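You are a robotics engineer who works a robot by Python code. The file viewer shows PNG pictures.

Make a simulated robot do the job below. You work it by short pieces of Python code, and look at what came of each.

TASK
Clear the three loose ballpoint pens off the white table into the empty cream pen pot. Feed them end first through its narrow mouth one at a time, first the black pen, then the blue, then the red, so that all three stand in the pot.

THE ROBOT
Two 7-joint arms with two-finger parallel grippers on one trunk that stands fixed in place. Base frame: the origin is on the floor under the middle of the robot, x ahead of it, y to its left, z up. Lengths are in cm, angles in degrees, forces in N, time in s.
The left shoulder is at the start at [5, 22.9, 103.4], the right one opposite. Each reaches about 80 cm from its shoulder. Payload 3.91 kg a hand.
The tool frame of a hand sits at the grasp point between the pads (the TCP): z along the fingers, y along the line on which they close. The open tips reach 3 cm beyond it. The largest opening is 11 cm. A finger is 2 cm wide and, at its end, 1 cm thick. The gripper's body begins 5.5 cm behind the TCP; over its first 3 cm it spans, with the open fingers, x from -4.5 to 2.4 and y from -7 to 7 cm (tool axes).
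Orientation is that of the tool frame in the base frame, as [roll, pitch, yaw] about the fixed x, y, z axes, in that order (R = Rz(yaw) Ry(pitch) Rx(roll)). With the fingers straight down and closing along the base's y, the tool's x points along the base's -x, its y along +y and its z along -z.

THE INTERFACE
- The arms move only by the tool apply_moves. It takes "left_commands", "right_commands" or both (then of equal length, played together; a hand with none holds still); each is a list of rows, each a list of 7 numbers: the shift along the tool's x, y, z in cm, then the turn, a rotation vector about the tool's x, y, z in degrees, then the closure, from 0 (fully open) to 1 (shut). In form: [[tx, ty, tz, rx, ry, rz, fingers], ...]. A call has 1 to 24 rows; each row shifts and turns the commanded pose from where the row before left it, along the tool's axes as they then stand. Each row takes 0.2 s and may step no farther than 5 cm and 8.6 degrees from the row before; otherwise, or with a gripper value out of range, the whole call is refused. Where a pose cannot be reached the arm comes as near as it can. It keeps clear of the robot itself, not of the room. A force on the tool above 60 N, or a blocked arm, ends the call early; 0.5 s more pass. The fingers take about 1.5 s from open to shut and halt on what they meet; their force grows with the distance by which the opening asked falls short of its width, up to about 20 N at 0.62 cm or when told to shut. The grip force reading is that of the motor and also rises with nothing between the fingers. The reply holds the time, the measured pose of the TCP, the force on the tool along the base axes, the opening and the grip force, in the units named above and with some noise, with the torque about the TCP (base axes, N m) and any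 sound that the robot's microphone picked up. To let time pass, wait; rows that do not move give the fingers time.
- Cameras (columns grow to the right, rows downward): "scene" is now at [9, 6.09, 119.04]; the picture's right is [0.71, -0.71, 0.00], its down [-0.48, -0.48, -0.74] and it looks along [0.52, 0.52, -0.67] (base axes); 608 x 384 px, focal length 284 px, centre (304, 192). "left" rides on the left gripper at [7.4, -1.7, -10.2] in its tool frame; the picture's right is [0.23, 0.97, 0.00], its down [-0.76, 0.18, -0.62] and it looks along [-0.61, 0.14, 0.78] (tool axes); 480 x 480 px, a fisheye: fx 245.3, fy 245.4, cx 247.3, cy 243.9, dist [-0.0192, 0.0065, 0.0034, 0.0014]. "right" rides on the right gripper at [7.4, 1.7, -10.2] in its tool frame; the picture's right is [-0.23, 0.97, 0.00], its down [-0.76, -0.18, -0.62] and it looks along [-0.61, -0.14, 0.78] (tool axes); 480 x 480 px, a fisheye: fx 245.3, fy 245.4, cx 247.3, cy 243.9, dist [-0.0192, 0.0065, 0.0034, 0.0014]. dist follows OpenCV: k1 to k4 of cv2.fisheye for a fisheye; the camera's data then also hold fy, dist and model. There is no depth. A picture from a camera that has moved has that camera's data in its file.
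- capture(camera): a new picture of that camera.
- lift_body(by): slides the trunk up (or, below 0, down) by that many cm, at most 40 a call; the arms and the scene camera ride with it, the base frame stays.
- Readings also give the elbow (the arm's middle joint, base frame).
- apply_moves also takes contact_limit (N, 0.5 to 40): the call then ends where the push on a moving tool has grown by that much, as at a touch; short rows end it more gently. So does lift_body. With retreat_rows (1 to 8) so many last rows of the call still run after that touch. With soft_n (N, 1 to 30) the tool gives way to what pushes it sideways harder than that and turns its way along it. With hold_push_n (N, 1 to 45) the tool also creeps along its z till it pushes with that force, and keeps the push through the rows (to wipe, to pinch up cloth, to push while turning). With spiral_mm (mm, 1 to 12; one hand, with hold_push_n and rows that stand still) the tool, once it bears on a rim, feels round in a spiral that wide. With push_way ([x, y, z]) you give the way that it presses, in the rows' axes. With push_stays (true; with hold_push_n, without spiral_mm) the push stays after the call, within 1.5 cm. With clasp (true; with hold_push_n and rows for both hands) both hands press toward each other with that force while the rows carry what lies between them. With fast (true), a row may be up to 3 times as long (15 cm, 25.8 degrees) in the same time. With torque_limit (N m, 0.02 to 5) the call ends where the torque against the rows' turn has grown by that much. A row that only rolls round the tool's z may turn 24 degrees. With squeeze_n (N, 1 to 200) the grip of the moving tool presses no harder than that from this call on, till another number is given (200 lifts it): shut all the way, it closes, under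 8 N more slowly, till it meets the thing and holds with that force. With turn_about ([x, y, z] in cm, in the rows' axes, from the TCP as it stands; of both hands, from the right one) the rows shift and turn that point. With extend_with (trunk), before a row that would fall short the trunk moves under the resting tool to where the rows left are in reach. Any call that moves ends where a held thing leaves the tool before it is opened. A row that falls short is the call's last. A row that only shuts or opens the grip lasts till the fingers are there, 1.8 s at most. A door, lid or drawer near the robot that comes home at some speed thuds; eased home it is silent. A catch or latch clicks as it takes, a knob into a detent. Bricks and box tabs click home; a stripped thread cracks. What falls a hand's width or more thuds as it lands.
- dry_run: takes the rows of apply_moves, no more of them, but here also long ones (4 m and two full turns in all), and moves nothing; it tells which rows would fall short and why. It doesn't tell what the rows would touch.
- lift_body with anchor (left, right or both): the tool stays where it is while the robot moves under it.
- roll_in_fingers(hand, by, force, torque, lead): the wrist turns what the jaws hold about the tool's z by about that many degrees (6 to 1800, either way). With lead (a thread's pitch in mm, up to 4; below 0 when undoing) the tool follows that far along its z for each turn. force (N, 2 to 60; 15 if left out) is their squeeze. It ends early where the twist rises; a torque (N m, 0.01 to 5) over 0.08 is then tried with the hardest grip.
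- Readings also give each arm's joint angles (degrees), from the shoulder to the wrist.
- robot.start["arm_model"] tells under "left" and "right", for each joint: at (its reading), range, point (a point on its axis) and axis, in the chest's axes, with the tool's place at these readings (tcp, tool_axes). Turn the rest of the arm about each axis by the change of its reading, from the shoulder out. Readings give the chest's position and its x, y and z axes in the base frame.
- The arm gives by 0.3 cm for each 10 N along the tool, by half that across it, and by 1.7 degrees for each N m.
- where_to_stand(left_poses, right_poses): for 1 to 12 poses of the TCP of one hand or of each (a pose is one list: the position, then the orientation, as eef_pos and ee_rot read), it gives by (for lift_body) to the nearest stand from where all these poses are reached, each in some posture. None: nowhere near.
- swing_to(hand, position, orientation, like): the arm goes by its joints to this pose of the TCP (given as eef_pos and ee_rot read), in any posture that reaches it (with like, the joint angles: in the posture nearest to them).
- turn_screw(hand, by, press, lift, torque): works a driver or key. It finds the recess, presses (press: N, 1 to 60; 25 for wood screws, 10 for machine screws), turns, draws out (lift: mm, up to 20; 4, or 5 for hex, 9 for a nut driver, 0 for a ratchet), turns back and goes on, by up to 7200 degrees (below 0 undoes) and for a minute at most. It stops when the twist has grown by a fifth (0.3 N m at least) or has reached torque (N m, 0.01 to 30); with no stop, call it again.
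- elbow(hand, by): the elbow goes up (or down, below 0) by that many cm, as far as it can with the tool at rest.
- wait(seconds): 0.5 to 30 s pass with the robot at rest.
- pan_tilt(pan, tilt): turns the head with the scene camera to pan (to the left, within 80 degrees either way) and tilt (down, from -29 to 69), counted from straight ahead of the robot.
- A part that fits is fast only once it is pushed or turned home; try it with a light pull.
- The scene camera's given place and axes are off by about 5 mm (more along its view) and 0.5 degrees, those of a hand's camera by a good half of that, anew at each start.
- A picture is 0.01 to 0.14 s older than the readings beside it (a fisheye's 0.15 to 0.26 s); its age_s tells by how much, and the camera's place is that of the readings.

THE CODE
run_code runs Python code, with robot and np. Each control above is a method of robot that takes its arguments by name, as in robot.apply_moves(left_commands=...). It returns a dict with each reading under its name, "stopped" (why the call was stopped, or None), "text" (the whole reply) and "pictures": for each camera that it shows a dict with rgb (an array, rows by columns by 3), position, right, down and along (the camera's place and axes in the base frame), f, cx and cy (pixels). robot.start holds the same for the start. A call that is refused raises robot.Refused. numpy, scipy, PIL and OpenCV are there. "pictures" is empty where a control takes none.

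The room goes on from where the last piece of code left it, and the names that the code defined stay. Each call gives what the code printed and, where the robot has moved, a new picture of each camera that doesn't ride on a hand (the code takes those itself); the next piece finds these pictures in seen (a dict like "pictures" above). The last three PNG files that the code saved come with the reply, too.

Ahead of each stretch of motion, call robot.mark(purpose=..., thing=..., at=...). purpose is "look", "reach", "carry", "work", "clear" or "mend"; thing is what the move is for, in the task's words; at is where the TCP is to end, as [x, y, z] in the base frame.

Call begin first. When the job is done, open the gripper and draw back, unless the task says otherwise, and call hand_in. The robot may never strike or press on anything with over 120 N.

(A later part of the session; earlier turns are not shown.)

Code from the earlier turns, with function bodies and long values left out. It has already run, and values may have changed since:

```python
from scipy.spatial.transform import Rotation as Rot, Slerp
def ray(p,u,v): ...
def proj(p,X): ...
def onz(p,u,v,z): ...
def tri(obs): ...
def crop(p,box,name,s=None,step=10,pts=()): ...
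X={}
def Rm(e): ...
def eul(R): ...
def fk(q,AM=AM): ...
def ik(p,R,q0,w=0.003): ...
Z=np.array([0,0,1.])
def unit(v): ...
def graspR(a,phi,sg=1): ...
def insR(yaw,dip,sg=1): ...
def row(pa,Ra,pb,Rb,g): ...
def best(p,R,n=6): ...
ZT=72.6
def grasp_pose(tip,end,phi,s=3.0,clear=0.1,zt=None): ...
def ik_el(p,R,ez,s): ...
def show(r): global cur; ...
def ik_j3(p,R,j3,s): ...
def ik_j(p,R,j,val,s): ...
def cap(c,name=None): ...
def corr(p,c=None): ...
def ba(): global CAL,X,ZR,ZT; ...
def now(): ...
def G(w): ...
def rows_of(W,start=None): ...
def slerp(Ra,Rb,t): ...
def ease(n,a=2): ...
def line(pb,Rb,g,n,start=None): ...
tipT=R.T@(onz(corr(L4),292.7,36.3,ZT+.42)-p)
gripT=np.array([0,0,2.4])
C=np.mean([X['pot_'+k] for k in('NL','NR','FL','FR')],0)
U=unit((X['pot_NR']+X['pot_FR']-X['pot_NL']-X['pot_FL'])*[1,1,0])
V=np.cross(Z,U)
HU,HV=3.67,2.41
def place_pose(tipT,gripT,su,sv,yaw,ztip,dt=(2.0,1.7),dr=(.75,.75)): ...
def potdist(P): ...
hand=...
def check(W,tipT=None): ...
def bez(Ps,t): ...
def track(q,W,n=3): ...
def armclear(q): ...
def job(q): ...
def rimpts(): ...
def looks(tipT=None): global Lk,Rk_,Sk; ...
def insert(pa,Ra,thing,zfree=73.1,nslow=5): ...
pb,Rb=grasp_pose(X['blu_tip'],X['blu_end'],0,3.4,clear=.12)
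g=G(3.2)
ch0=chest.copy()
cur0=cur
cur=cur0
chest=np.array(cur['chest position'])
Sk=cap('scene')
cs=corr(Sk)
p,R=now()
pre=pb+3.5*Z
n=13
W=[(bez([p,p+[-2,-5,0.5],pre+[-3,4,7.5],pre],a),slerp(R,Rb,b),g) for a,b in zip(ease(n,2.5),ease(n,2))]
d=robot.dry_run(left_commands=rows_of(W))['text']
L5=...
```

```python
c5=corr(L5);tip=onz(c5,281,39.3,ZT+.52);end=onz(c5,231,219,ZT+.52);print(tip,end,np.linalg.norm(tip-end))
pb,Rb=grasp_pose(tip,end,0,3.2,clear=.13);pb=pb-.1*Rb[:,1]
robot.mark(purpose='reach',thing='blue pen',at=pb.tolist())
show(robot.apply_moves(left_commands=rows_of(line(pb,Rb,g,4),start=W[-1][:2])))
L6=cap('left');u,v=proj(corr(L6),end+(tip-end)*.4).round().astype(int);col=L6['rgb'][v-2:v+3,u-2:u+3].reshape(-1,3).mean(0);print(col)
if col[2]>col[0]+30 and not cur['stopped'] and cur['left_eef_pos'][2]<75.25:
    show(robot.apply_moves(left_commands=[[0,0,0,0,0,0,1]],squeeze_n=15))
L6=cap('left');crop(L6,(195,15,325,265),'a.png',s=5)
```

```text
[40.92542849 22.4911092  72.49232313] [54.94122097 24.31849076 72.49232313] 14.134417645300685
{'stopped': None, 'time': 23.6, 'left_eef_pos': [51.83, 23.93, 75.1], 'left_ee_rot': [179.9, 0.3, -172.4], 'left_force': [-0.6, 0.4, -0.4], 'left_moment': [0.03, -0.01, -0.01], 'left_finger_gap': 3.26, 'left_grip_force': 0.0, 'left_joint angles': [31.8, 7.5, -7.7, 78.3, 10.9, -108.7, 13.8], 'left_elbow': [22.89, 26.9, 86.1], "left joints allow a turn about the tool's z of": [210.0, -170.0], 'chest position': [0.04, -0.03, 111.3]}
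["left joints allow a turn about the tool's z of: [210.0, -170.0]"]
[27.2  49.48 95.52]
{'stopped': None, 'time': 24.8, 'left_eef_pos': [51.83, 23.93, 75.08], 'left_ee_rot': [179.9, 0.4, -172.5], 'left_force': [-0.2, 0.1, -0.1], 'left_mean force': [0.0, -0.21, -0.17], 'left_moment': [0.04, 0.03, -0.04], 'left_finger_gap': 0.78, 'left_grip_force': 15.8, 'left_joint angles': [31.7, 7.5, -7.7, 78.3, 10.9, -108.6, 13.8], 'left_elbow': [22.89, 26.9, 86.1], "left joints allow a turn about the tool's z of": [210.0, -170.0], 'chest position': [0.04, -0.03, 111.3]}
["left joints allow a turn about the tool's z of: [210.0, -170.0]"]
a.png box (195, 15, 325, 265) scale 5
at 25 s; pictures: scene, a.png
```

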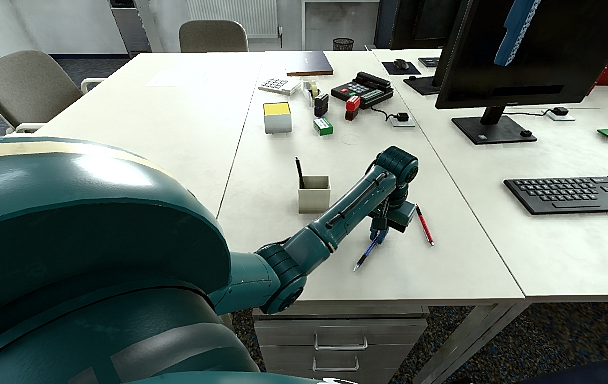

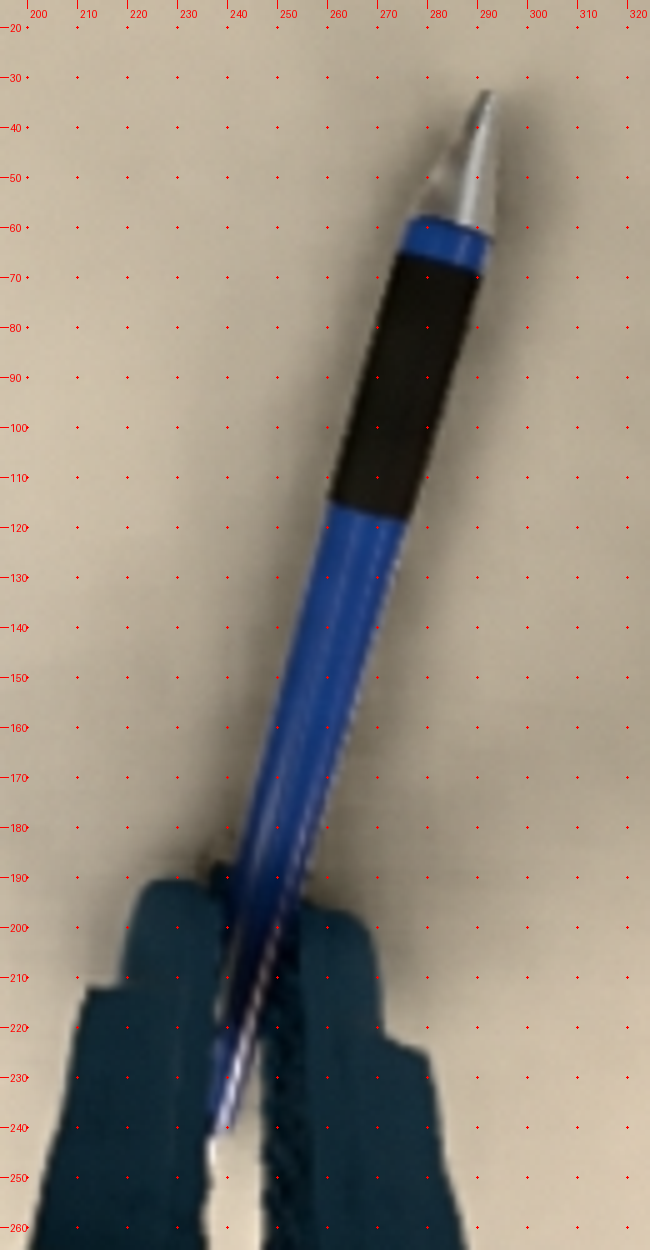

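```python
p,R=now()
tipT=R.T@(onz(corr(L6),292.2,32.5,ZT+.5)-p);print('tip in tool',tipT)
gripT=np.array([0,0,2.55])
pa,Ra=place_pose(tipT,gripT,1,1,20,ZR+2,dr=(.8,.8))
print(np.linalg.norm(Rot.from_matrix(R.T@Ra).as_rotvec(degrees=True)))
n=14
W=[(bez([p,p+[0,0,14],pa+[0,-10,2],pa],a),slerp(R,Ra,b),1) for a,b in zip(ease(n,2.5),np.r_[0,ease(n-1,2)])]
check(W,tipT)
H=pa-10.1*Z+hand@Ra.T;print('final hand-pot',potdist(H),H[:,2].min())
print([round(float(armclear(q)),1) for q,e in track(cur['left_joint angles'],W+[(pa-10.1*Z,Ra,1)])])
```

```text
tip in tool [10.94026892 -0.0030963   2.53136014]
80.87122466383032
[51.8 23.9 76.1] st 1.0 0.0 tip [41.  22.5 73.4] pen-pot 14.1 hand-pot 7.2 z 73.0 [  32.    8.   -8.   80.   11. -110.   14.] 0.0 [23. 27. 86.]
[51.8 24.1 78.3] st 2.3 2.5 tip [41.1 22.6 75.2] pen-pot 13.9 hand-pot 7.8 z 75.2 [  32.    8.   -8.   84.   11. -112.   15.] 0.0 [23. 27. 86.]
[51.8 24.5 81.4] st 3.1 6.0 tip [41.4 23.1 77.2] pen-pot 13.5 hand-pot 9.5 z 78.2 [  31.    9.   -8.   92.    9. -114.   16.] 0.0 [23. 27. 86.]
[51.7 25.1 84.1] st 2.8 7.1 tip [41.9 23.8 78.7] pen-pot 12.8 hand-pot 10.3 z 80.8 [  30.   10.   -8.   99.    8. -113.   16.] 0.0 [22. 28. 86.]
[51.6 26.1 86.5] st 2.6 7.1 tip [42.5 24.8 79.9] pen-pot 12.3 hand-pot 9.8 z 83.2 [  28.   12.   -8.  106.    6. -111.   17.] 0.0 [21. 29. 86.]
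[51.4 27.2 88.6] st 2.4 7.1 tip [43.3 26.1 81. ] pen-pot 11.6 hand-pot 9.6 z 85.3 [  27.   13.   -7.  111.    4. -108.   17.] 0.0 [20. 30. 85.]
[51.3 28.6 90.3] st 2.2 7.1 tip [44.1 27.7 81.8] pen-pot 10.8 hand-pot 9.7 z 87.1 [  25.   15.   -6.  116.    3. -104.   17.] 0.0 [19. 31. 85.]
[51.2 30.2 91.7] st 2.1 7.1 tip [45.  29.6 82.3] pen-pot 9.5 hand-pot 10.0 z 88.7 [ 22.  17.  -5. 119.   2. -99.  17.] 0.0 [18. 32. 84.]
[51.1 32.  92.8] st 2.1 7.1 tip [46.1 31.6 82.7] pen-pot 7.8 hand-pot 10.5 z 89.4 [ 18.  19.  -3. 122.   0. -92.  17.] 0.0 [16. 33. 84.]
[50.9 34.  93.5] st 2.1 7.1 tip [47.2 33.9 82.9] pen-pot 5.7 hand-pot 11.1 z 88.4 [ 13.  21.   0. 124.  -1. -83.  18.] 0.0 [14. 34. 84.]
[50.9 36.1 93.9] st 2.2 7.1 tip [48.4 36.4 82.9] pen-pot 3.5 hand-pot 11.6 z 87.2 [  9.  22.   3. 125.  -2. -73.  19.] 0.0 [11. 35. 83.]
[50.8 38.4 93.9] st 2.3 7.1 tip [49.6 39.1 82.7] pen-pot 2.3 hand-pot 10.8 z 85.8 [  4.  22.   7. 124.  -4. -61.  20.] 0.0 [ 9. 35. 83.]
[50.8 40.1 93.7] st 1.7 6.0 tip [50.7 41.1 82.5] pen-pot 2.1 hand-pot 8.5 z 84.4 [  0.  21.  10. 122.  -7. -51.  22.] 0.0 [ 7. 35. 83.]
[50.8 40.8 93.6] st 0.7 2.5 tip [51.2 41.9 82.4] pen-pot 2.0 hand-pot 7.5 z 83.8 [ -1.  21.  11. 121.  -8. -46.  22.] 0.0 [ 7. 34. 82.]
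every row is in reach
final hand-pot 1.6040869809239098 73.74151568322179
[14.9, 14.9, 14.6, 14.3, 14.0, 13.8, 13.4, 13.1, 12.9, 12.9, 13.1, 13.7, 14.3, 14.5, 12.3]
at 25 s; pictures: scene
```

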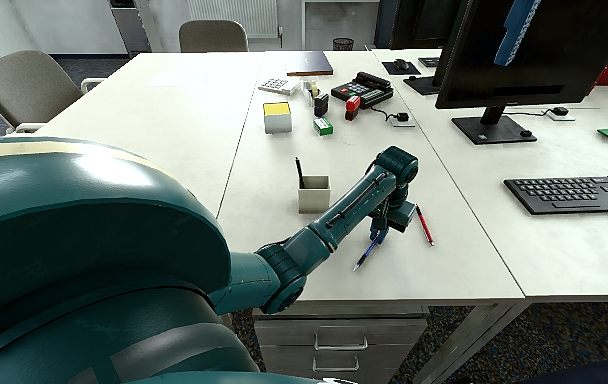

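```python
robot.mark(purpose='carry',thing='blue pen',at=(pa-10.1*Z).tolist())
show(robot.apply_moves(left_commands=rows_of(W,start=(pb,Rb))))
def looks(tipT=None):
    global Lk,Sk,Rk_
    p,R=now();Lk=cap('left');Sk=cap('scene');Rk_=cap('right')
    P_=rimpts()+([p+R@tipT] if tipT is not None else [])
    crop(Lk,(170,0,440,270),'a.png',s=3,pts=[proj(corr(Lk),x) for x in P_])
    crop(Sk,(265,95,375,225),'b.png',s=7,pts=[proj(corr(Sk),x) for x in P_])
    crop(Rk_,(355,75,465,195),'c.png',s=7,pts=[proj(corr(Rk_),x) for x in P_])
looks(tipT)
```

```text
{'stopped': None, 'time': 28.2, 'left_eef_pos': [50.85, 40.82, 93.71], 'left_ee_rot': [150.1, 79.9, 170.7], 'left_force': [-0.1, -0.7, 0.1], 'left_moment': [-0.02, 0.02, -0.01], 'left_finger_gap': 0.76, 'left_grip_force': 15.6, 'left_joint angles': [-0.5, 21.4, 10.2, 120.3, -9.0, -46.0, 23.8], 'left_elbow': [6.58, 34.59, 82.47], "left joints allow a turn about the tool's z of": [270.0, -60.0], 'chest position': [0.04, -0.03, 111.3]}
["left joints allow a turn about the tool's z of: [270.0, -60.0]"]
a.png box (170, 0, 440, 270) scale 3
b.png box (265, 95, 375, 225) scale 7
c.png box (355, 75, 465, 195) scale 7
at 28 s; pictures: scene, a.png, b.png, c.png
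```

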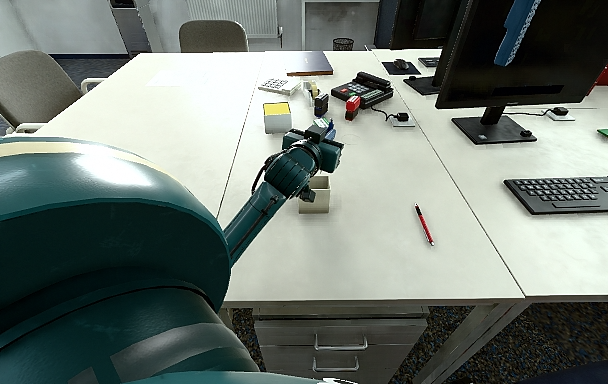

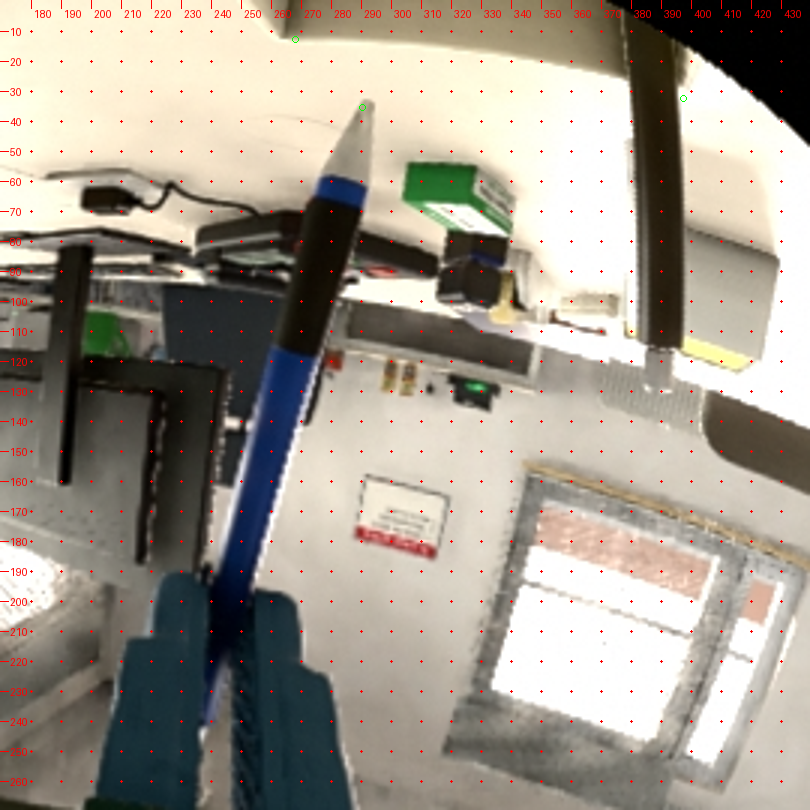

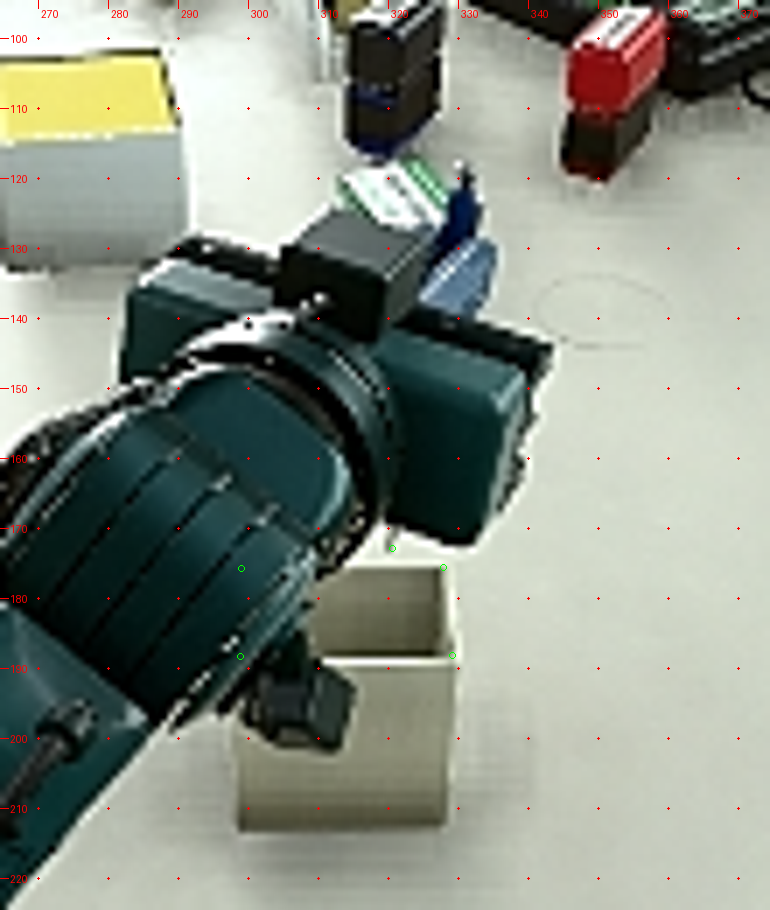

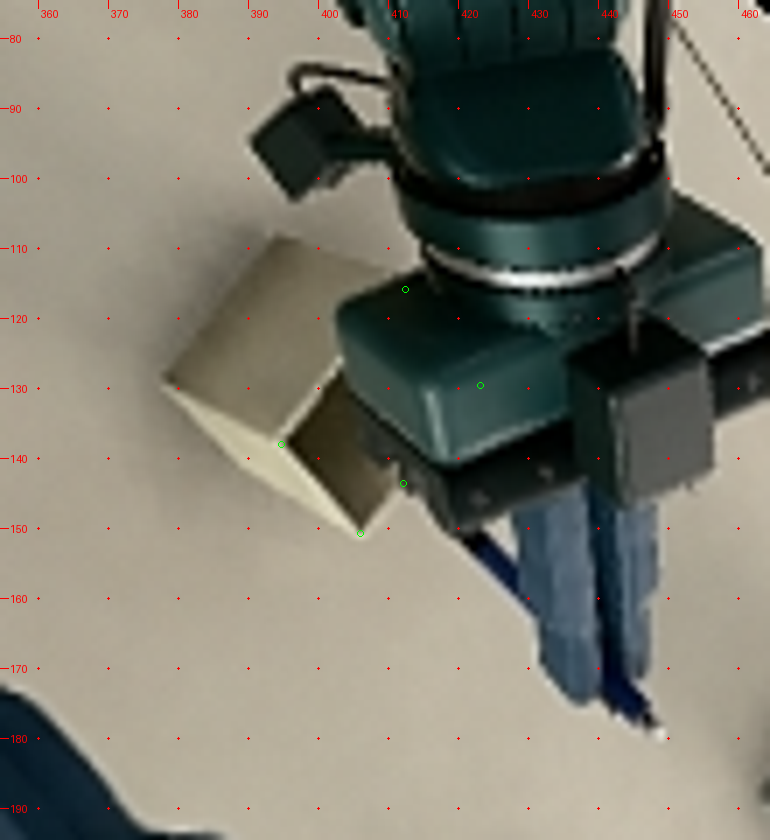

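```python
def insert(pa,Ra,thing,zfree=72.9,nslow=4):
    pf=pa+(zfree-(ZR+2))*Z
    robot.mark(purpose='carry',thing=thing,at=(pa-10.1*Z).tolist())
    rows=rows_of(line(pf,Ra,1,8,start=(pa,Ra)),start=(pa,Ra));d=robot.dry_run(left_commands=rows)['text'];print(d)
    if not d.startswith('every'): return
    show(robot.apply_moves(left_commands=rows))
    if not cur['stopped'] and nslow:
        dn=list(Ra.T@[0,0,-.18])
        show(robot.apply_moves(left_commands=[dn+[0,0,0,1]]*nslow,contact_limit=2))
    p,R=now();print('tip',p+R@tipT)
insert(pa,Ra,'blue pen');looks(tipT)
```

```text
every row is in reach
{'stopped': None, 'time': 30.2, 'left_eef_pos': [50.87, 40.8, 84.0], 'left_ee_rot': [149.9, 79.9, 170.7], 'left_force': [0.4, 0.3, -0.3], 'left_moment': [0.0, 0.01, -0.02], 'left_finger_gap': 0.76, 'left_grip_force': 15.8, 'left_joint angles': [-5.4, 12.7, 11.3, 108.3, -18.2, -27.7, 26.2], 'left_elbow': [4.0, 30.05, 81.01], "left joints allow a turn about the tool's z of": [280.0, -60.0], 'chest position': [0.04, -0.03, 111.3]}
["left joints allow a turn about the tool's z of: [280.0, -60.0]"]
{'stopped': "stopped in row 4 (left hand): the force on the tool changed by as much as was asked; the commanded pose now lies on the row's line, as far along as the tool got", 'time': 31.6, 'left_eef_pos': [50.79, 40.69, 83.75], 'left_ee_rot': [149.9, 79.9, 170.7], 'left_force': [-0.1, 0.1, 0.9], 'left_moment': [0.07, 0.01, 0.0], 'left_finger_gap': 0.76, 'left_grip_force': 15.7, 'left_joint angles': [-5.5, 12.3, 11.4, 107.8, -18.6, -27.0, 26.2], 'left_elbow': [3.93, 29.74, 81.07], "left joints allow a turn about the tool's z of": [280.0, -60.0], 'chest position': [0.03, -0.03, 111.3]}
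["left joints allow a turn about the tool's z of: [280.0, -60.0]", "stopped in row 4 (left hand): the force on the tool changed by as much as was asked; the commanded pose now lies on the row's line, as far along as the tool got"]
tip [51.23062307 41.90154403 72.59494329]
a.png box (170, 0, 440, 270) scale 3
b.png box (265, 95, 375, 225) scale 7
c.png box (355, 75, 465, 195) scale 7
at 32 s; pictures: scene, a.png, b.png, c.png
```

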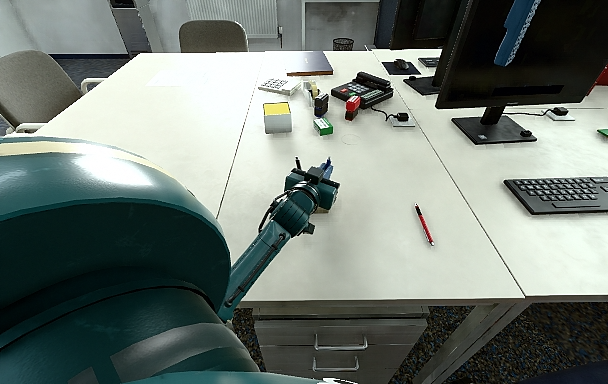

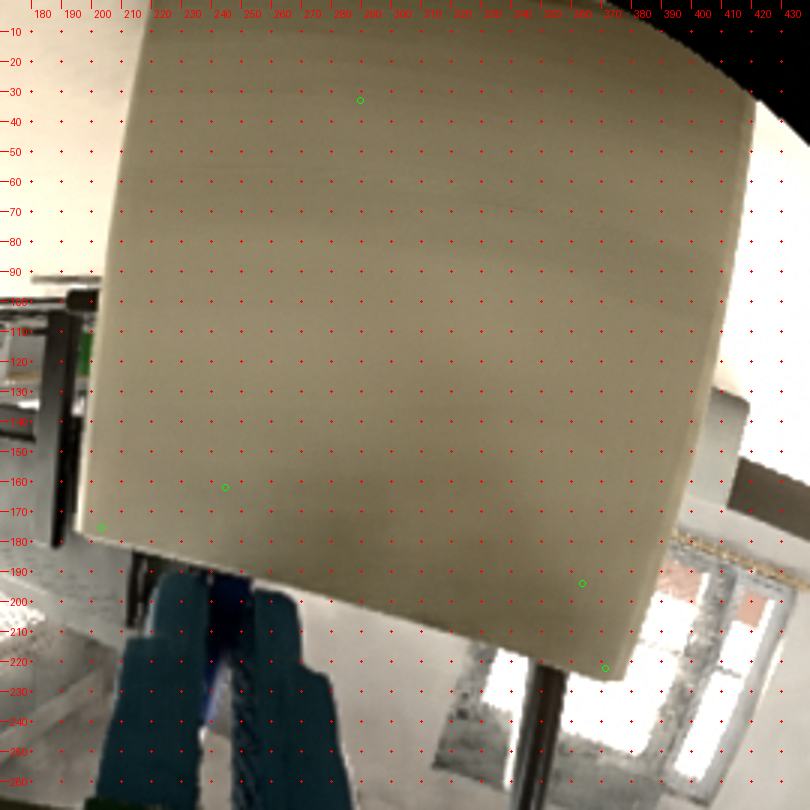

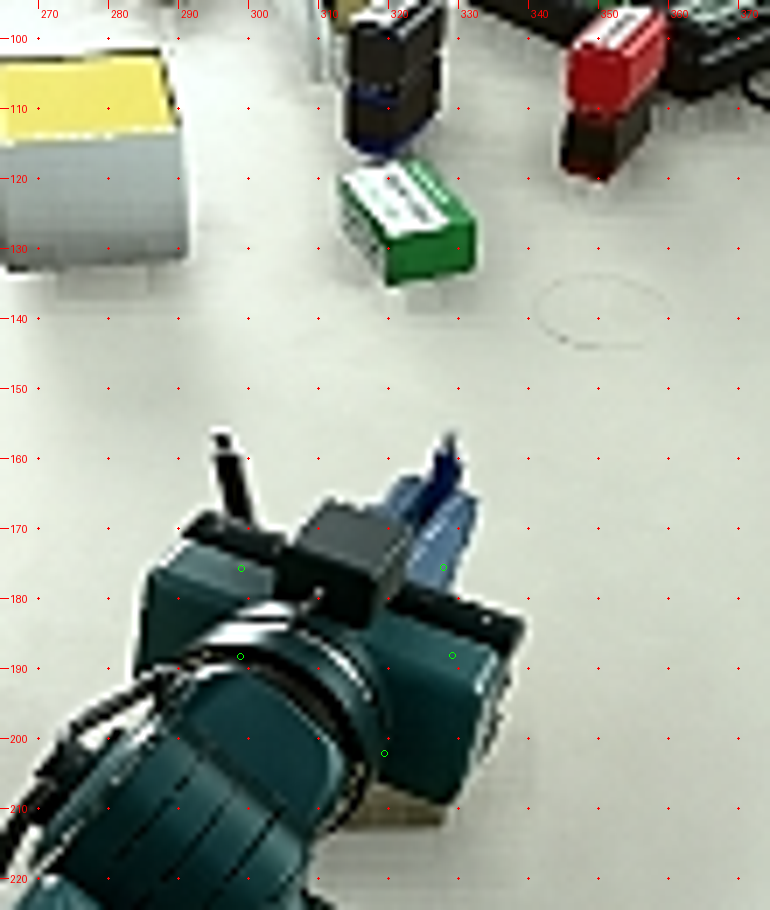

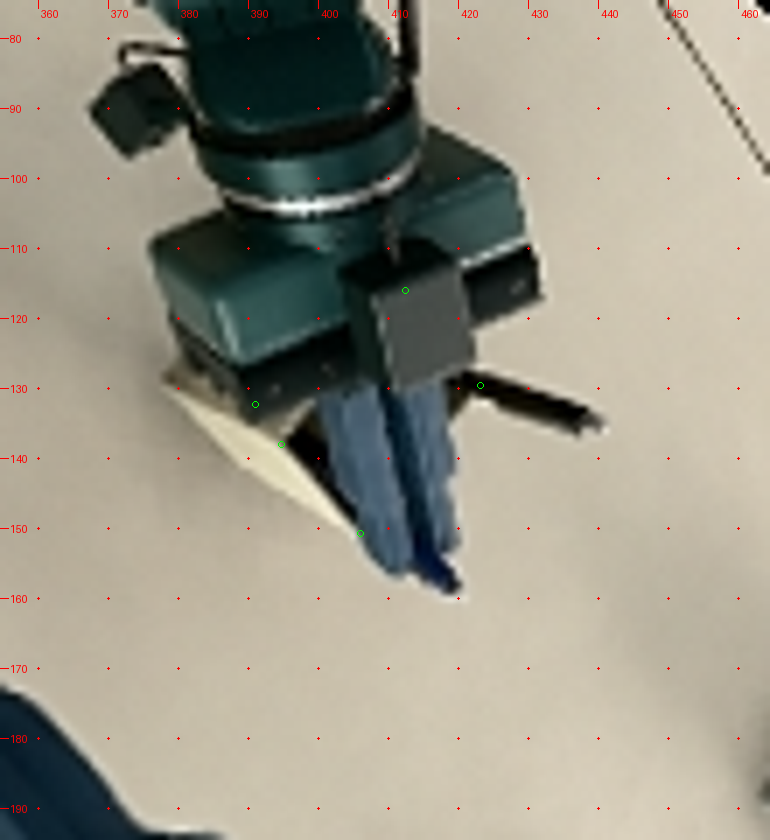

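```python
def penpts(su,sv):
    t=C+su*U*(HU-2)+sv*V*(HV-1.7);t[2]=72.3;r=C+su*U*(HU-.45)+sv*V*(HV-.45);a=unit(r-t)
    return np.array([t+a*s for s in np.linspace(8,14.3,8)])
PENS=np.r_[penpts(-1,1),penpts(1,1)]
def handpen(p,R):
    Q=(PENS-p)@R
    def box(lo_,hi_): return np.linalg.norm(np.maximum(0,np.maximum(np.array(lo_)-Q,Q-np.array(hi_))),axis=1).min()
    return [round(float(x-.5),1) for x in(min(box([-1,1.6,-5.5],[1,3,3]),box([-1,-3,-5.5],[1,-1.6,3])),box([-4.5,-7,-22],[3,7,-5.5]),box([3,-4,-14],[10.5,1,-8.5]))]
p,R=now()
pr,Rr_=grasp_pose(X['red_tip'],X['red_end'],15,3.3,clear=.1);pre=pr+4*Z
ang=np.linalg.norm(Rot.from_matrix(R.T@Rr_).as_rotvec(degrees=True));print(ang)
n=24
tr=np.r_[0,0,0,ease(n-3,2)]
ts=np.cumsum([.5,1.4,1.8,1.8,1.6,1.4,1.2]+[1]*14+[.8,.55,.25]);ts/=ts[-1]
W=[(bez([p,p-7*R[:,2]+10*Z,pre+[-5,7,10],pre],a),slerp(R,Rr_,b),g) for a,b in zip(ts,tr)]
check(W);print([handpen(a,B) for a,B,_ in W])
print([round(float(armclear(q)),1) for q,e in track(cur['left_joint angles'],W+[(pr,Rr_,1)])])
```

```text
160.1725270420369
[50.4 40.5 84.4] st 0.8 0.0  hand-pot 2.5 z 74.6 [ -6.  12.  11. 110. -18. -28.  26.] 0.0 [ 4. 30. 81.]
[49.6 39.9 86. ] st 1.9 0.0  hand-pot 4.1 z 76.2 [ -7.  13.  11. 114. -17. -32.  26.] 0.0 [ 3. 30. 81.]
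[49.  38.8 87.6] st 2.0 0.0  hand-pot 5.7 z 77.8 [ -8.  12.  10. 118. -17. -35.  25.] 0.0 [ 3. 30. 81.]
[48.9 37.4 88.7] st 1.8 2.9  hand-pot 6.9 z 78.9 [ -8.  14.   8. 121. -16. -39.  23.] 0.0 [ 3. 31. 81.]
[49.1 35.9 89.4] st 1.6 7.0  hand-pot 7.7 z 79.7 [ -8.  19.   5. 122. -13. -42.  19.] 0.0 [ 3. 33. 82.]
[49.5 34.5 89.7] st 1.5 8.3  hand-pot 8.3 z 80.3 [ -7.  26.   2. 123.  -8. -45.  15.] 0.0 [ 4. 36. 83.]
[49.9 33.2 89.8] st 1.4 8.3  hand-pot 9.0 z 80.9 [ -5.  32.  -1. 124.  -3. -47.  11.] 0.0 [ 5. 39. 85.]
[50.4 32.1 89.8] st 1.2 8.3  hand-pot 9.3 z 81.6 [ -2.  37.  -5. 123.   3. -49.   7.] 0.0 [ 6. 42. 86.]
[51.  30.9 89.6] st 1.3 8.3  hand-pot 9.1 z 82.4 [  1.  42.  -9. 123.   8. -51.   2.] 0.0 [ 8. 43. 88.]
[51.6 29.7 89.4] st 1.4 8.3  hand-pot 9.0 z 83.3 [  6.  46. -14. 121.  14. -52.  -4.] 0.0 [ 9. 45. 90.]
[52.3 28.4 89. ] st 1.4 8.3  hand-pot 9.1 z 84.2 [ 12.  48. -19. 120.  20. -55. -11.] 0.0 [11. 45. 91.]
[53.  27.2 88.6] st 1.5 8.3  hand-pot 9.4 z 84.8 [ 18.  49. -23. 117.  25. -57. -18.] 0.0 [13. 46. 92.]
[53.7 26.  88. ] st 1.5 8.3  hand-pot 9.5 z 84.1 [ 23.  48. -28. 115.  30. -61. -26.] 0.0 [15. 45. 92.]
[54.5 24.7 87.4] st 1.6 8.3  hand-pot 9.3 z 83.4 [ 29.  47. -32. 111.  34. -64. -34.] 0.0 [17. 45. 93.]
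[55.3 23.5 86.7] st 1.6 8.3  hand-pot 9.2 z 82.7 [ 34.  44. -36. 108.  37. -68. -42.] 0.0 [19. 44. 93.]
[56.1 22.3 85.9] st 1.6 8.3  hand-pot 9.4 z 81.9 [ 39.  42. -40. 103.  39. -72. -49.] 0.0 [21. 43. 94.]
[56.9 21.1 85.1] st 1.7 8.3  hand-pot 10.0 z 81.1 [ 43.  39. -44.  98.  41. -75. -56.] 0.0 [23. 41. 94.]
[57.7 19.9 84.2] st 1.7 8.3  hand-pot 11.2 z 80.3 [ 47.  35. -47.  93.  42. -78. -63.] 0.0 [25. 40. 95.]
[58.5 18.8 83.2] st 1.7 8.3  hand-pot 12.8 z 79.4 [ 51.  32. -51.  87.  43. -81. -69.] 0.0 [27. 38. 95.]
[59.2 17.8 82.2] st 1.6 8.3  hand-pot 14.7 z 78.4 [ 54.  28. -54.  81.  43. -84. -76.] 0.0 [29. 36. 96.]
[59.9 16.8 81.1] st 1.6 8.3  hand-pot 16.7 z 77.4 [ 57.  23. -57.  74.  44. -85. -83.] 0.0 [30. 34. 97.]
[60.4 16.1 80.2] st 1.3 8.3  hand-pot 17.6 z 76.7 [ 60.  19. -60.  67.  44. -87. -89.] 0.0 [31. 32. 97.]
[60.8 15.6 79.5] st 0.9 7.0  hand-pot 18.3 z 76.3 [ 62.  16. -63.  61.  43. -88. -95.] 0.0 [32. 30. 98.]
[60.9 15.4 79.2] st 0.4 2.9  hand-pot 18.7 z 76.1 [ 63.  14. -64.  58.  43. -89. -98.] 0.0 [33. 29. 98.]
every row is in reach
[[1.0, 5.5, 10.1], [2.0, 6.7, 11.2], [2.9, 8.0, 12.6], [3.6, 8.8, 13.6], [4.1, 9.2, 13.9], [4.8, 9.5, 13.8], [5.6, 10.0, 13.5], [6.6, 10.6, 12.9], [7.8, 10.8, 12.3], [9.1, 10.6, 11.7], [10.5, 10.7, 11.2], [12.0, 11.2, 10.9], [13.4, 12.1, 9.9], [14.8, 13.2, 9.1], [16.2, 14.4, 8.8], [17.5, 15.5, 9.1], [18.4, 16.4, 9.6], [19.2, 16.9, 10.1], [20.0, 17.2, 11.2], [21.0, 17.6, 12.8], [22.1, 18.3, 14.9], [23.1, 18.9, 17.1], [23.6, 19.5, 19.0], [23.8, 19.8, 19.9]]
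[12.8, 13.7, 14.7, 15.3, 15.6, 15.5, 15.2, 15.6, 16.6, 17.9, 19.2, 20.1, 20.7, 21.2, 21.6, 22.0, 22.4, 23.0, 23.5, 24.2, 24.9, 25.6, 25.9, 25.6, 21.6]
at 32 s; pictures: scene
```

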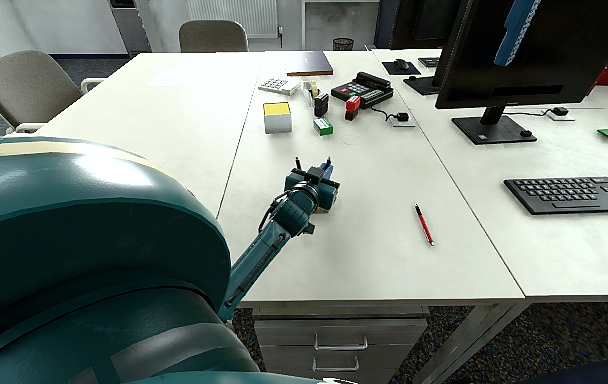

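```python
robot.mark(purpose='clear',thing='blue pen',at=W[2][0].tolist())
show(robot.apply_moves(left_commands=[[0,0,0,0,0,0,g]]))
robot.mark(purpose='reach',thing='red pen',at=pr.tolist())
show(robot.apply_moves(left_commands=rows_of(W)))
L7=cap('left','b.png');crop(L7,(195,15,325,245),'a.png',s=5,pts=[proj(corr(L7),X[k]) for k in('red_tip','red_end')])
```

```text
{'stopped': None, 'time': 32.3, 'left_eef_pos': [50.74, 40.75, 83.61], 'left_ee_rot': [149.9, 79.9, 170.7], 'left_force': [-0.1, -0.9, -0.2], 'left_mean force': [-0.26, 0.15, 0.23], 'left_moment': [-0.01, -0.04, -0.01], 'left_finger_gap': 3.19, 'left_grip_force': 0.0, 'left_joint angles': [-5.6, 12.4, 11.5, 107.9, -18.4, -27.0, 26.3], 'left_elbow': [4.08, 30.09, 81.07], "left joints allow a turn about the tool's z of": [280.0, -60.0], 'chest position': [0.04, -0.03, 111.3]}
["left joints allow a turn about the tool's z of: [280.0, -60.0]"]
{'stopped': None, 'time': 37.8, 'left_eef_pos': [60.97, 15.41, 79.35], 'left_ee_rot': [-179.9, -15.0, 44.7], 'left_force': [-0.4, 0.2, -0.4], 'left_moment': [-0.02, -0.01, 0.02], 'left_finger_gap': 3.19, 'left_grip_force': 0.1, 'left_joint angles': [64.4, 14.8, -66.7, 57.9, 45.8, -87.9, -97.0], 'left_elbow': [32.84, 28.96, 99.03], "left joints allow a turn about the tool's z of": [80.0, -300.0], 'chest position': [0.04, -0.03, 111.3]}
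["left joints allow a turn about the tool's z of: [80.0, -300.0]"]
a.png box (195, 15, 325, 245) scale 5
at 38 s; pictures: scene, b.png, a.png
```

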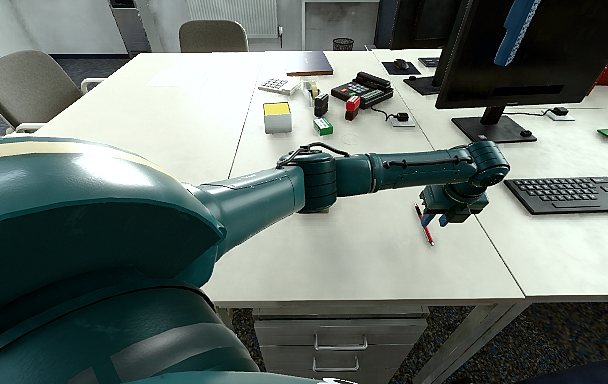

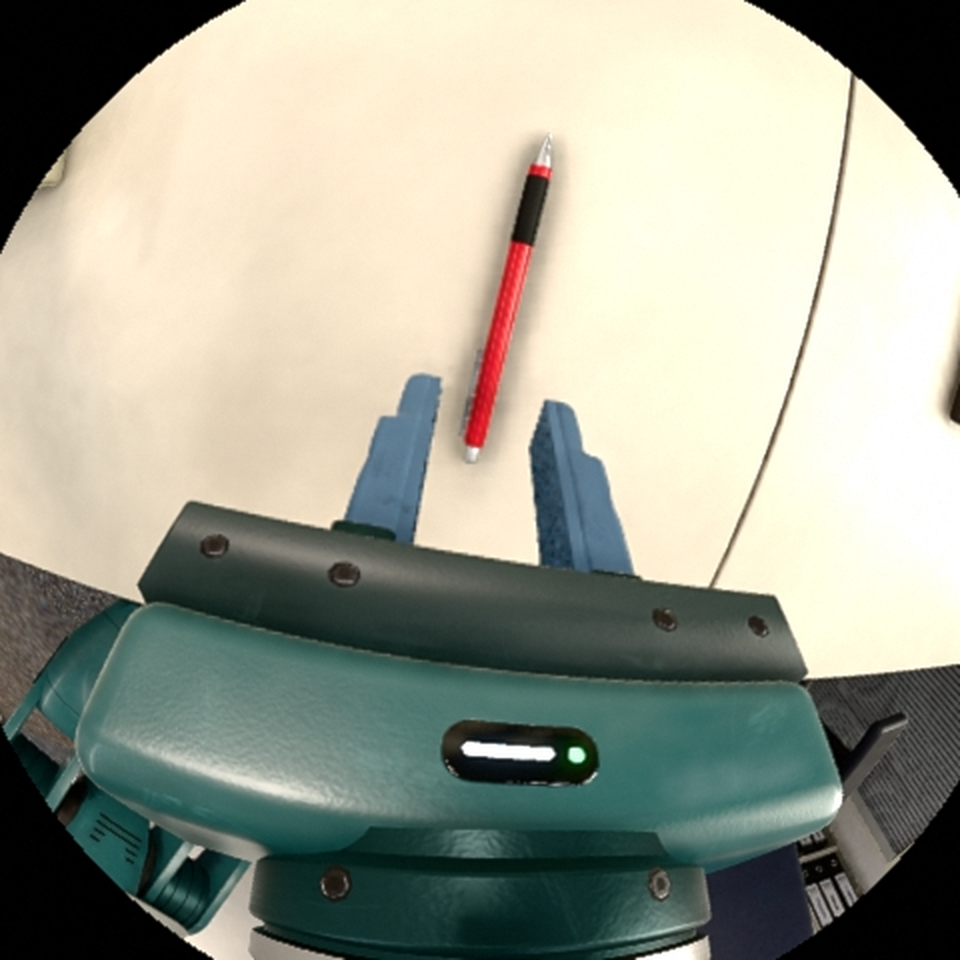

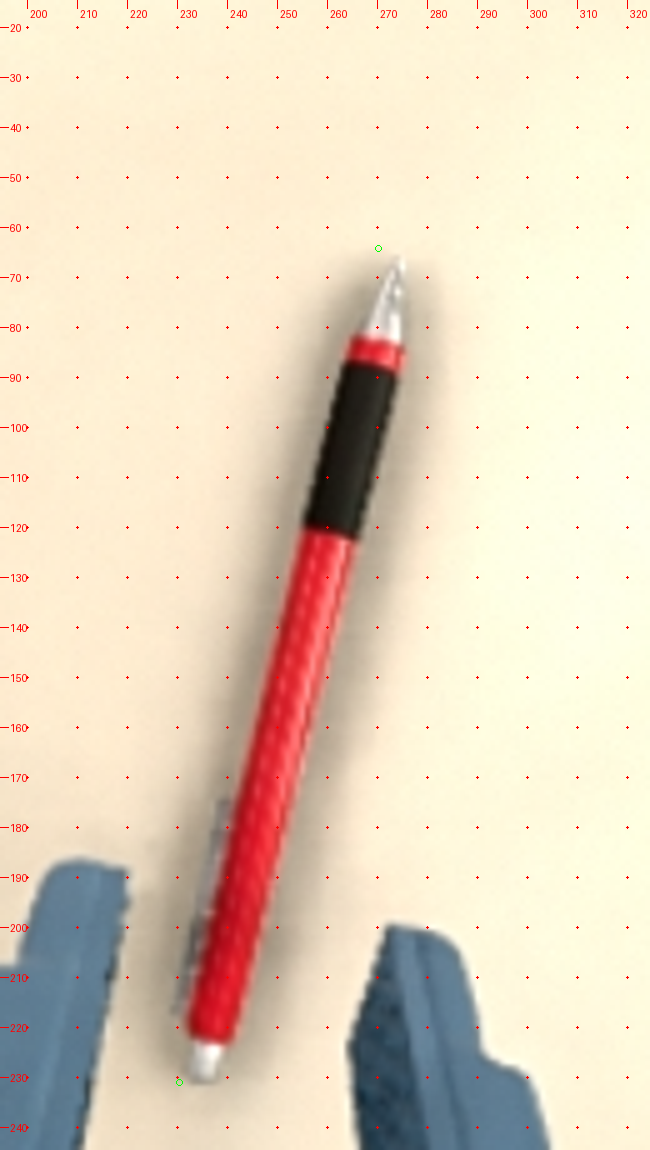

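```python
c7=corr(L7);tip=onz(c7,274.7,65.5,ZT+.5);end=onz(c7,235,230,ZT+.5);print(tip,end,np.linalg.norm(tip-end))
pr,Rr_=grasp_pose(tip,end,15,3.3,clear=.07);pr=pr-.1*Rr_[:,1]
robot.mark(purpose='reach',thing='red pen',at=pr.tolist())
show(robot.apply_moves(left_commands=rows_of(line(pr,Rr_,g,5))))
L8=cap('left');u,v=proj(corr(L8),end+(tip-end)*.4).round().astype(int);col=L8['rgb'][v-2:v+3,u-2:u+3].reshape(-1,3).mean(0);print(col,pr)
if col[0]>2*col[1] and not cur['stopped'] and cur['left_eef_pos'][2]<pr[2]+.13:
    show(robot.apply_moves(left_commands=[[0,0,0,0,0,0,1]],squeeze_n=15))
L8=cap('left');crop(L8,(195,15,325,265),'a.png',s=5)
Rk_=cap('right','b.png')
```

```text
[69.60304947 23.46198823 72.47232313] [59.50740298 13.47864831 72.47232313] 14.198209536136186
{'stopped': None, 'time': 39.1, 'left_eef_pos': [61.08, 15.26, 75.32], 'left_ee_rot': [-179.9, -14.9, 44.7], 'left_force': [0.6, 0.9, 0.0], 'left_moment': [0.02, 0.02, 0.01], 'left_finger_gap': 3.19, 'left_grip_force': 0.1, 'left_joint angles': [61.8, 12.1, -67.6, 51.3, 44.1, -82.0, -98.3], 'left_elbow': [32.5, 27.51, 97.61], "left joints allow a turn about the tool's z of": [80.0, -300.0], 'chest position': [0.04, -0.03, 111.3]}
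["left joints allow a turn about the tool's z of: [80.0, -300.0]"]
[199.52  35.72  46.  ] [61.23145576 15.32415924 75.19891966]
{'stopped': None, 'time': 40.4, 'left_eef_pos': [61.11, 15.4, 75.12], 'left_ee_rot': [180.0, -14.9, 44.7], 'left_force': [0.1, 0.0, 0.2], 'left_mean force': [-0.07, 0.05, -0.14], 'left_moment': [0.01, -0.02, 0.0], 'left_finger_gap': 0.79, 'left_grip_force': 15.1, 'left_joint angles': [61.7, 12.4, -67.6, 51.8, 44.1, -82.1, -98.2], 'left_elbow': [32.26, 27.79, 97.46], "left joints allow a turn about the tool's z of": [80.0, -300.0], 'chest position': [0.04, -0.03, 111.3]}
["left joints allow a turn about the tool's z of: [80.0, -300.0]"]
a.png box (195, 15, 325, 265) scale 5
at 40 s; pictures: scene, a.png, b.png
```

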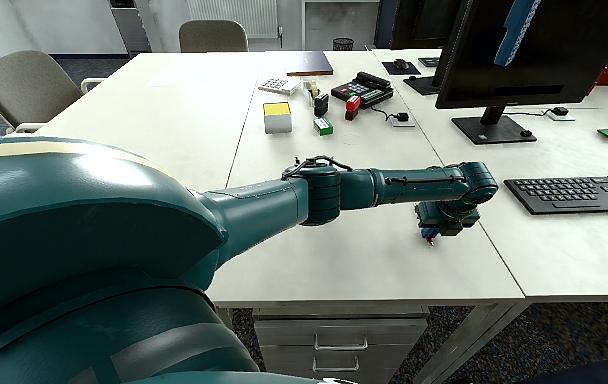

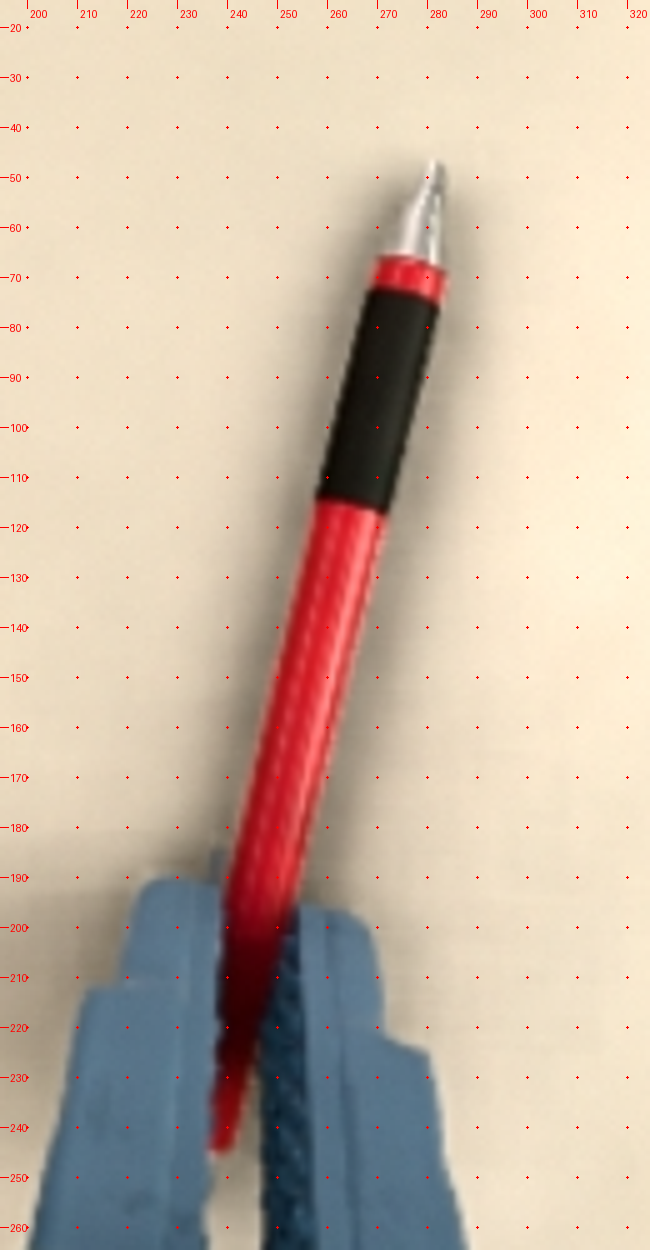

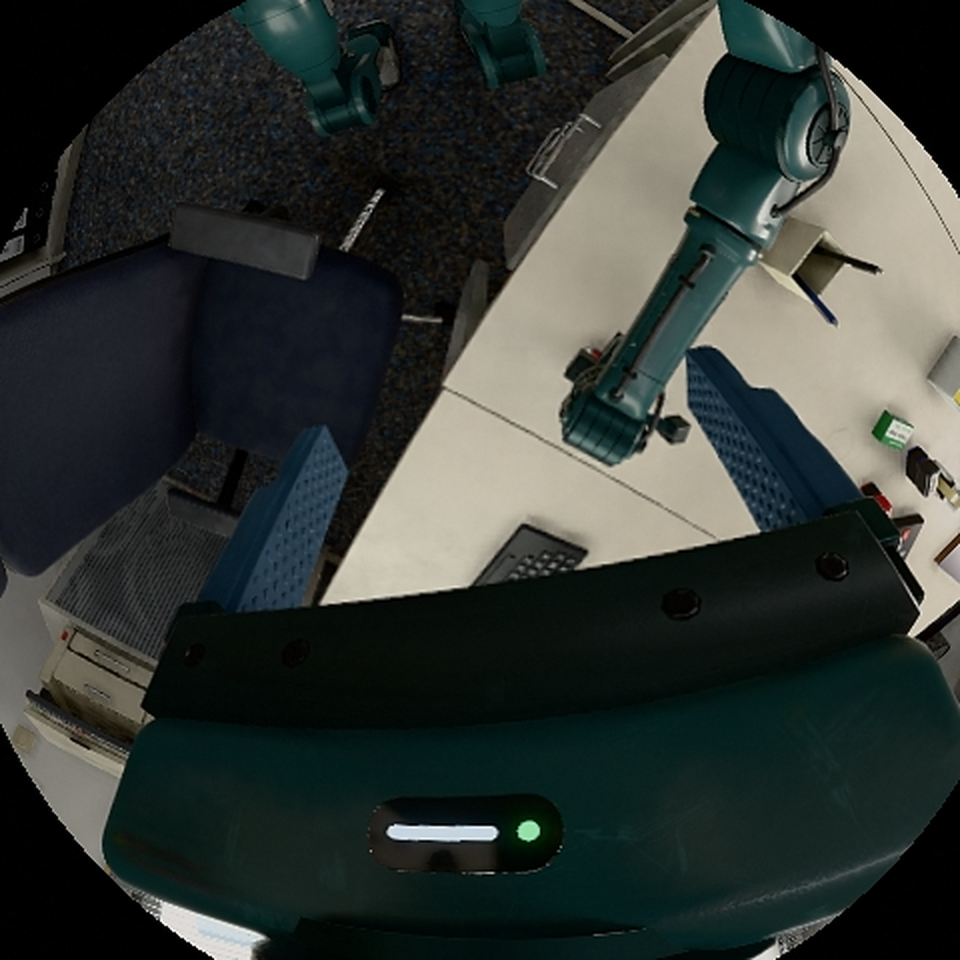

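```python
p,R=now()
tw=onz(corr(L8),282,46,ZT+.5);tipT=R.T@(tw-p);print('tip in tool',tipT)
aT=R.T@unit((tw-p)*[1,1,0]);gripT=tipT-aT*(tipT[0]/aT[0]);print(gripT)
pa,Ra=place_pose(tipT,gripT,1,-1,0,ZR+2,dt=(2.2,1.6),dr=(.8,.8))
print(np.linalg.norm(Rot.from_matrix(R.T@Ra).as_rotvec(degrees=True)))
n=21
ts=np.cumsum([.5,1]+[1]*11+[1.2,1.4,1.5,1.5,1.4,1.1,.7,.3]);ts/=ts[-1]
W=[(bez([p,p+[-2,0,13],pa+[2,-13,1.5],pa],a),slerp(R,Ra,b),1) for a,b in zip(ts,np.r_[0,ease(n-1,2)])]
check(W,tipT)
def penpen(p,R):
    Pn=p+np.array([gripT+(tipT-gripT)*t for t in np.linspace(-.3,1,14)])@R.T
    return round(float(np.linalg.norm(Pn[:,None]-PENS[None],axis=2).min()),1)
WW=W+[(pa-d*Z,Ra,1) for d in(3,6,10.1)]
print([(penpen(a,B),handpen(a,B)) for a,B,_ in WW])
H=pa-10.1*Z+hand@Ra.T;print('final hand-pot',potdist(H),H[:,2].min())
T=track(cur['left_joint angles'],WW);print([round(float(armclear(q)),1) for q,e in T],T[-1])
```

```text
tip in tool [10.70862096  0.1131284   5.5891434 ]
[0.         0.00676227 2.73979968]
141.3821628162696
[61.  15.4 76. ] st 0.9 0.0 tip [69.4 23.6 73.4] pen-pot 23.5 hand-pot 18.1 z 72.9 [ 62.  13. -67.  54.  44. -84. -98.] 0.0 [32. 28. 98.]
[60.6 15.5 77.7] st 1.8 2.7 tip [68.8 23.9 75. ] pen-pot 22.9 hand-pot 18.0 z 74.5 [ 62.  16. -66.  59.  45. -86. -95.] 0.0 [32. 30. 98.]
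[60.1 15.8 79.4] st 1.7 6.5 tip [67.8 24.6 76.3] pen-pot 21.8 hand-pot 17.6 z 76.0 [ 61.  19. -63.  66.  46. -86. -89.] 0.0 [32. 31. 98.]
[59.6 16.2 81. ] st 1.7 7.7 tip [66.6 25.4 77.5] pen-pot 20.4 hand-pot 17.3 z 77.4 [ 59.  23. -60.  72.  47. -86. -82.] 0.0 [31. 33. 97.]
[59.1 16.7 82.5] st 1.7 7.7 tip [65.4 26.1 78.5] pen-pot 19.0 hand-pot 15.8 z 78.8 [ 57.  26. -56.  78.  47. -85. -76.] 0.0 [30. 35. 97.]
[58.4 17.3 83.9] st 1.7 7.7 tip [64.1 26.9 79.3] pen-pot 17.5 hand-pot 14.6 z 80.2 [ 55.  30. -53.  84.  47. -84. -70.] 0.0 [28. 37. 96.]
[57.7 18.  85.3] st 1.7 7.7 tip [62.7 27.7 80.1] pen-pot 16.0 hand-pot 13.5 z 81.5 [ 52.  33. -50.  90.  47. -83. -63.] 0.0 [27. 38. 96.]
[57.  18.8 86.5] st 1.7 7.7 tip [61.4 28.5 80.7] pen-pot 14.5 hand-pot 12.7 z 82.6 [ 49.  36. -46.  95.  47. -81. -57.] 0.0 [26. 40. 95.]
[56.3 19.7 87.7] st 1.7 7.7 tip [60.  29.2 81.2] pen-pot 13.0 hand-pot 12.3 z 83.7 [ 46.  38. -43. 100.  46. -79. -51.] 0.0 [24. 41. 95.]
[55.5 20.8 88.8] st 1.7 7.7 tip [58.7 30.  81.7] pen-pot 11.6 hand-pot 12.1 z 84.8 [ 42.  41. -39. 105.  46. -76. -44.] 0.0 [22. 42. 94.]
[54.7 21.9 89.8] st 1.7 7.7 tip [57.5 30.7 82. ] pen-pot 10.3 hand-pot 12.3 z 85.8 [ 38.  44. -35. 109.  44. -73. -38.] 0.0 [21. 43. 94.]
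[54.  23.  90.7] st 1.7 7.7 tip [56.3 31.4 82.3] pen-pot 9.0 hand-pot 12.5 z 86.7 [ 33.  46. -31. 113.  43. -70. -32.] 0.0 [19. 44. 94.]
[53.2 24.3 91.5] st 1.7 7.7 tip [55.1 32.1 82.5] pen-pot 7.8 hand-pot 12.8 z 87.6 [ 28.  48. -26. 116.  40. -67. -25.] 0.0 [17. 45. 93.]
[52.3 25.9 92.3] st 2.0 7.7 tip [54.  33.1 82.7] pen-pot 6.5 hand-pot 12.7 z 88.6 [ 22.  49. -20. 120.  38. -64. -19.] 0.0 [15. 46. 93.]
[51.3 28.  93.1] st 2.4 7.7 tip [52.8 34.4 83. ] pen-pot 5.0 hand-pot 12.5 z 88.5 [ 15.  51. -14. 123.  37. -61. -13.] 0.0 [12. 47. 93.]
[50.3 30.3 93.7] st 2.6 7.7 tip [51.7 36.  83.2] pen-pot 3.7 hand-pot 12.2 z 88.1 [  8.  51.  -6. 125.  35. -58.  -8.] 0.0 [10. 47. 92.]
[49.4 32.7 94.1] st 2.6 7.7 tip [50.8 37.6 83.2] pen-pot 2.8 hand-pot 11.9 z 87.6 [  1.  49.   2. 126.  33. -55.  -5.] 0.0 [ 7. 46. 91.]
[48.7 35.1 94.3] st 2.5 7.7 tip [50.2 39.1 83. ] pen-pot 2.6 hand-pot 11.6 z 87.0 [ -5.  45.   9. 127.  32. -53.  -2.] 0.0 [ 5. 45. 90.]
[48.2 37.  94.2] st 2.0 7.7 tip [49.9 40.2 82.7] pen-pot 2.3 hand-pot 11.3 z 86.4 [ -7.  41.  13. 127.  29. -51.   1.] 0.0 [ 4. 43. 88.]
[48.  38.2 94.1] st 1.3 6.5 tip [49.9 40.8 82.5] pen-pot 2.1 hand-pot 11.0 z 85.9 [ -8.  36.  16. 127.  26. -50.   4.] 0.0 [ 3. 42. 87.]
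[47.9 38.8 94.1] st 0.6 2.7 tip [50.  41.  82.4] pen-pot 2.0 hand-pot 10.9 z 85.7 [ -8.  35.  16. 126.  25. -49.   5.] 0.0 [ 3. 41. 86.]
every row is in reach
[(25.3, [24.2, 20.0, 19.5]), (24.3, [23.8, 19.6, 18.8]), (22.9, [23.3, 19.2, 17.2]), (21.4, [22.7, 18.8, 15.6]), (19.8, [22.1, 18.6, 14.1]), (18.3, [21.5, 18.5, 12.9]), (16.8, [21.0, 18.6, 12.1]), (15.4, [20.6, 18.5, 11.7]), (14.0, [20.1, 18.2, 11.6]), (12.7, [19.3, 17.5, 11.3]), (11.6, [18.2, 16.6, 11.1]), (10.6, [17.0, 15.6, 11.4]), (9.6, [15.8, 14.7, 12.0]), (8.5, [14.2, 13.8, 12.8]), (7.3, [12.4, 13.3, 12.8]), (6.1, [10.6, 13.3, 12.6]), (5.0, [9.0, 12.7, 12.7]), (4.3, [7.9, 11.5, 12.7]), (4.0, [7.4, 10.7, 12.9]), (3.7, [7.2, 10.3, 13.0]), (3.7, [7.1, 10.1, 13.0]), (3.2, [4.9, 8.1, 12.5]), (3.3, [3.6, 6.8, 12.1]), (3.5, [2.5, 5.8, 11.5])]
final hand-pot 1.7536153662397567 75.63986687630172
[22.4, 24.2, 25.7, 25.3, 24.8, 24.4, 23.9, 23.4, 23.0, 22.6, 22.2, 21.8, 21.5, 21.3, 21.1, 20.8, 20.1, 19.0, 17.9, 17.0, 16.7, 16.9, 16.7, 15.4] (array([-14.82775284,  30.08932602,  10.55368222, 115.23851659,  17.98171698, -30.49934937,   3.93090275]), np.float64(0.00011139143600789749))
at 40 s; pictures: scene
```

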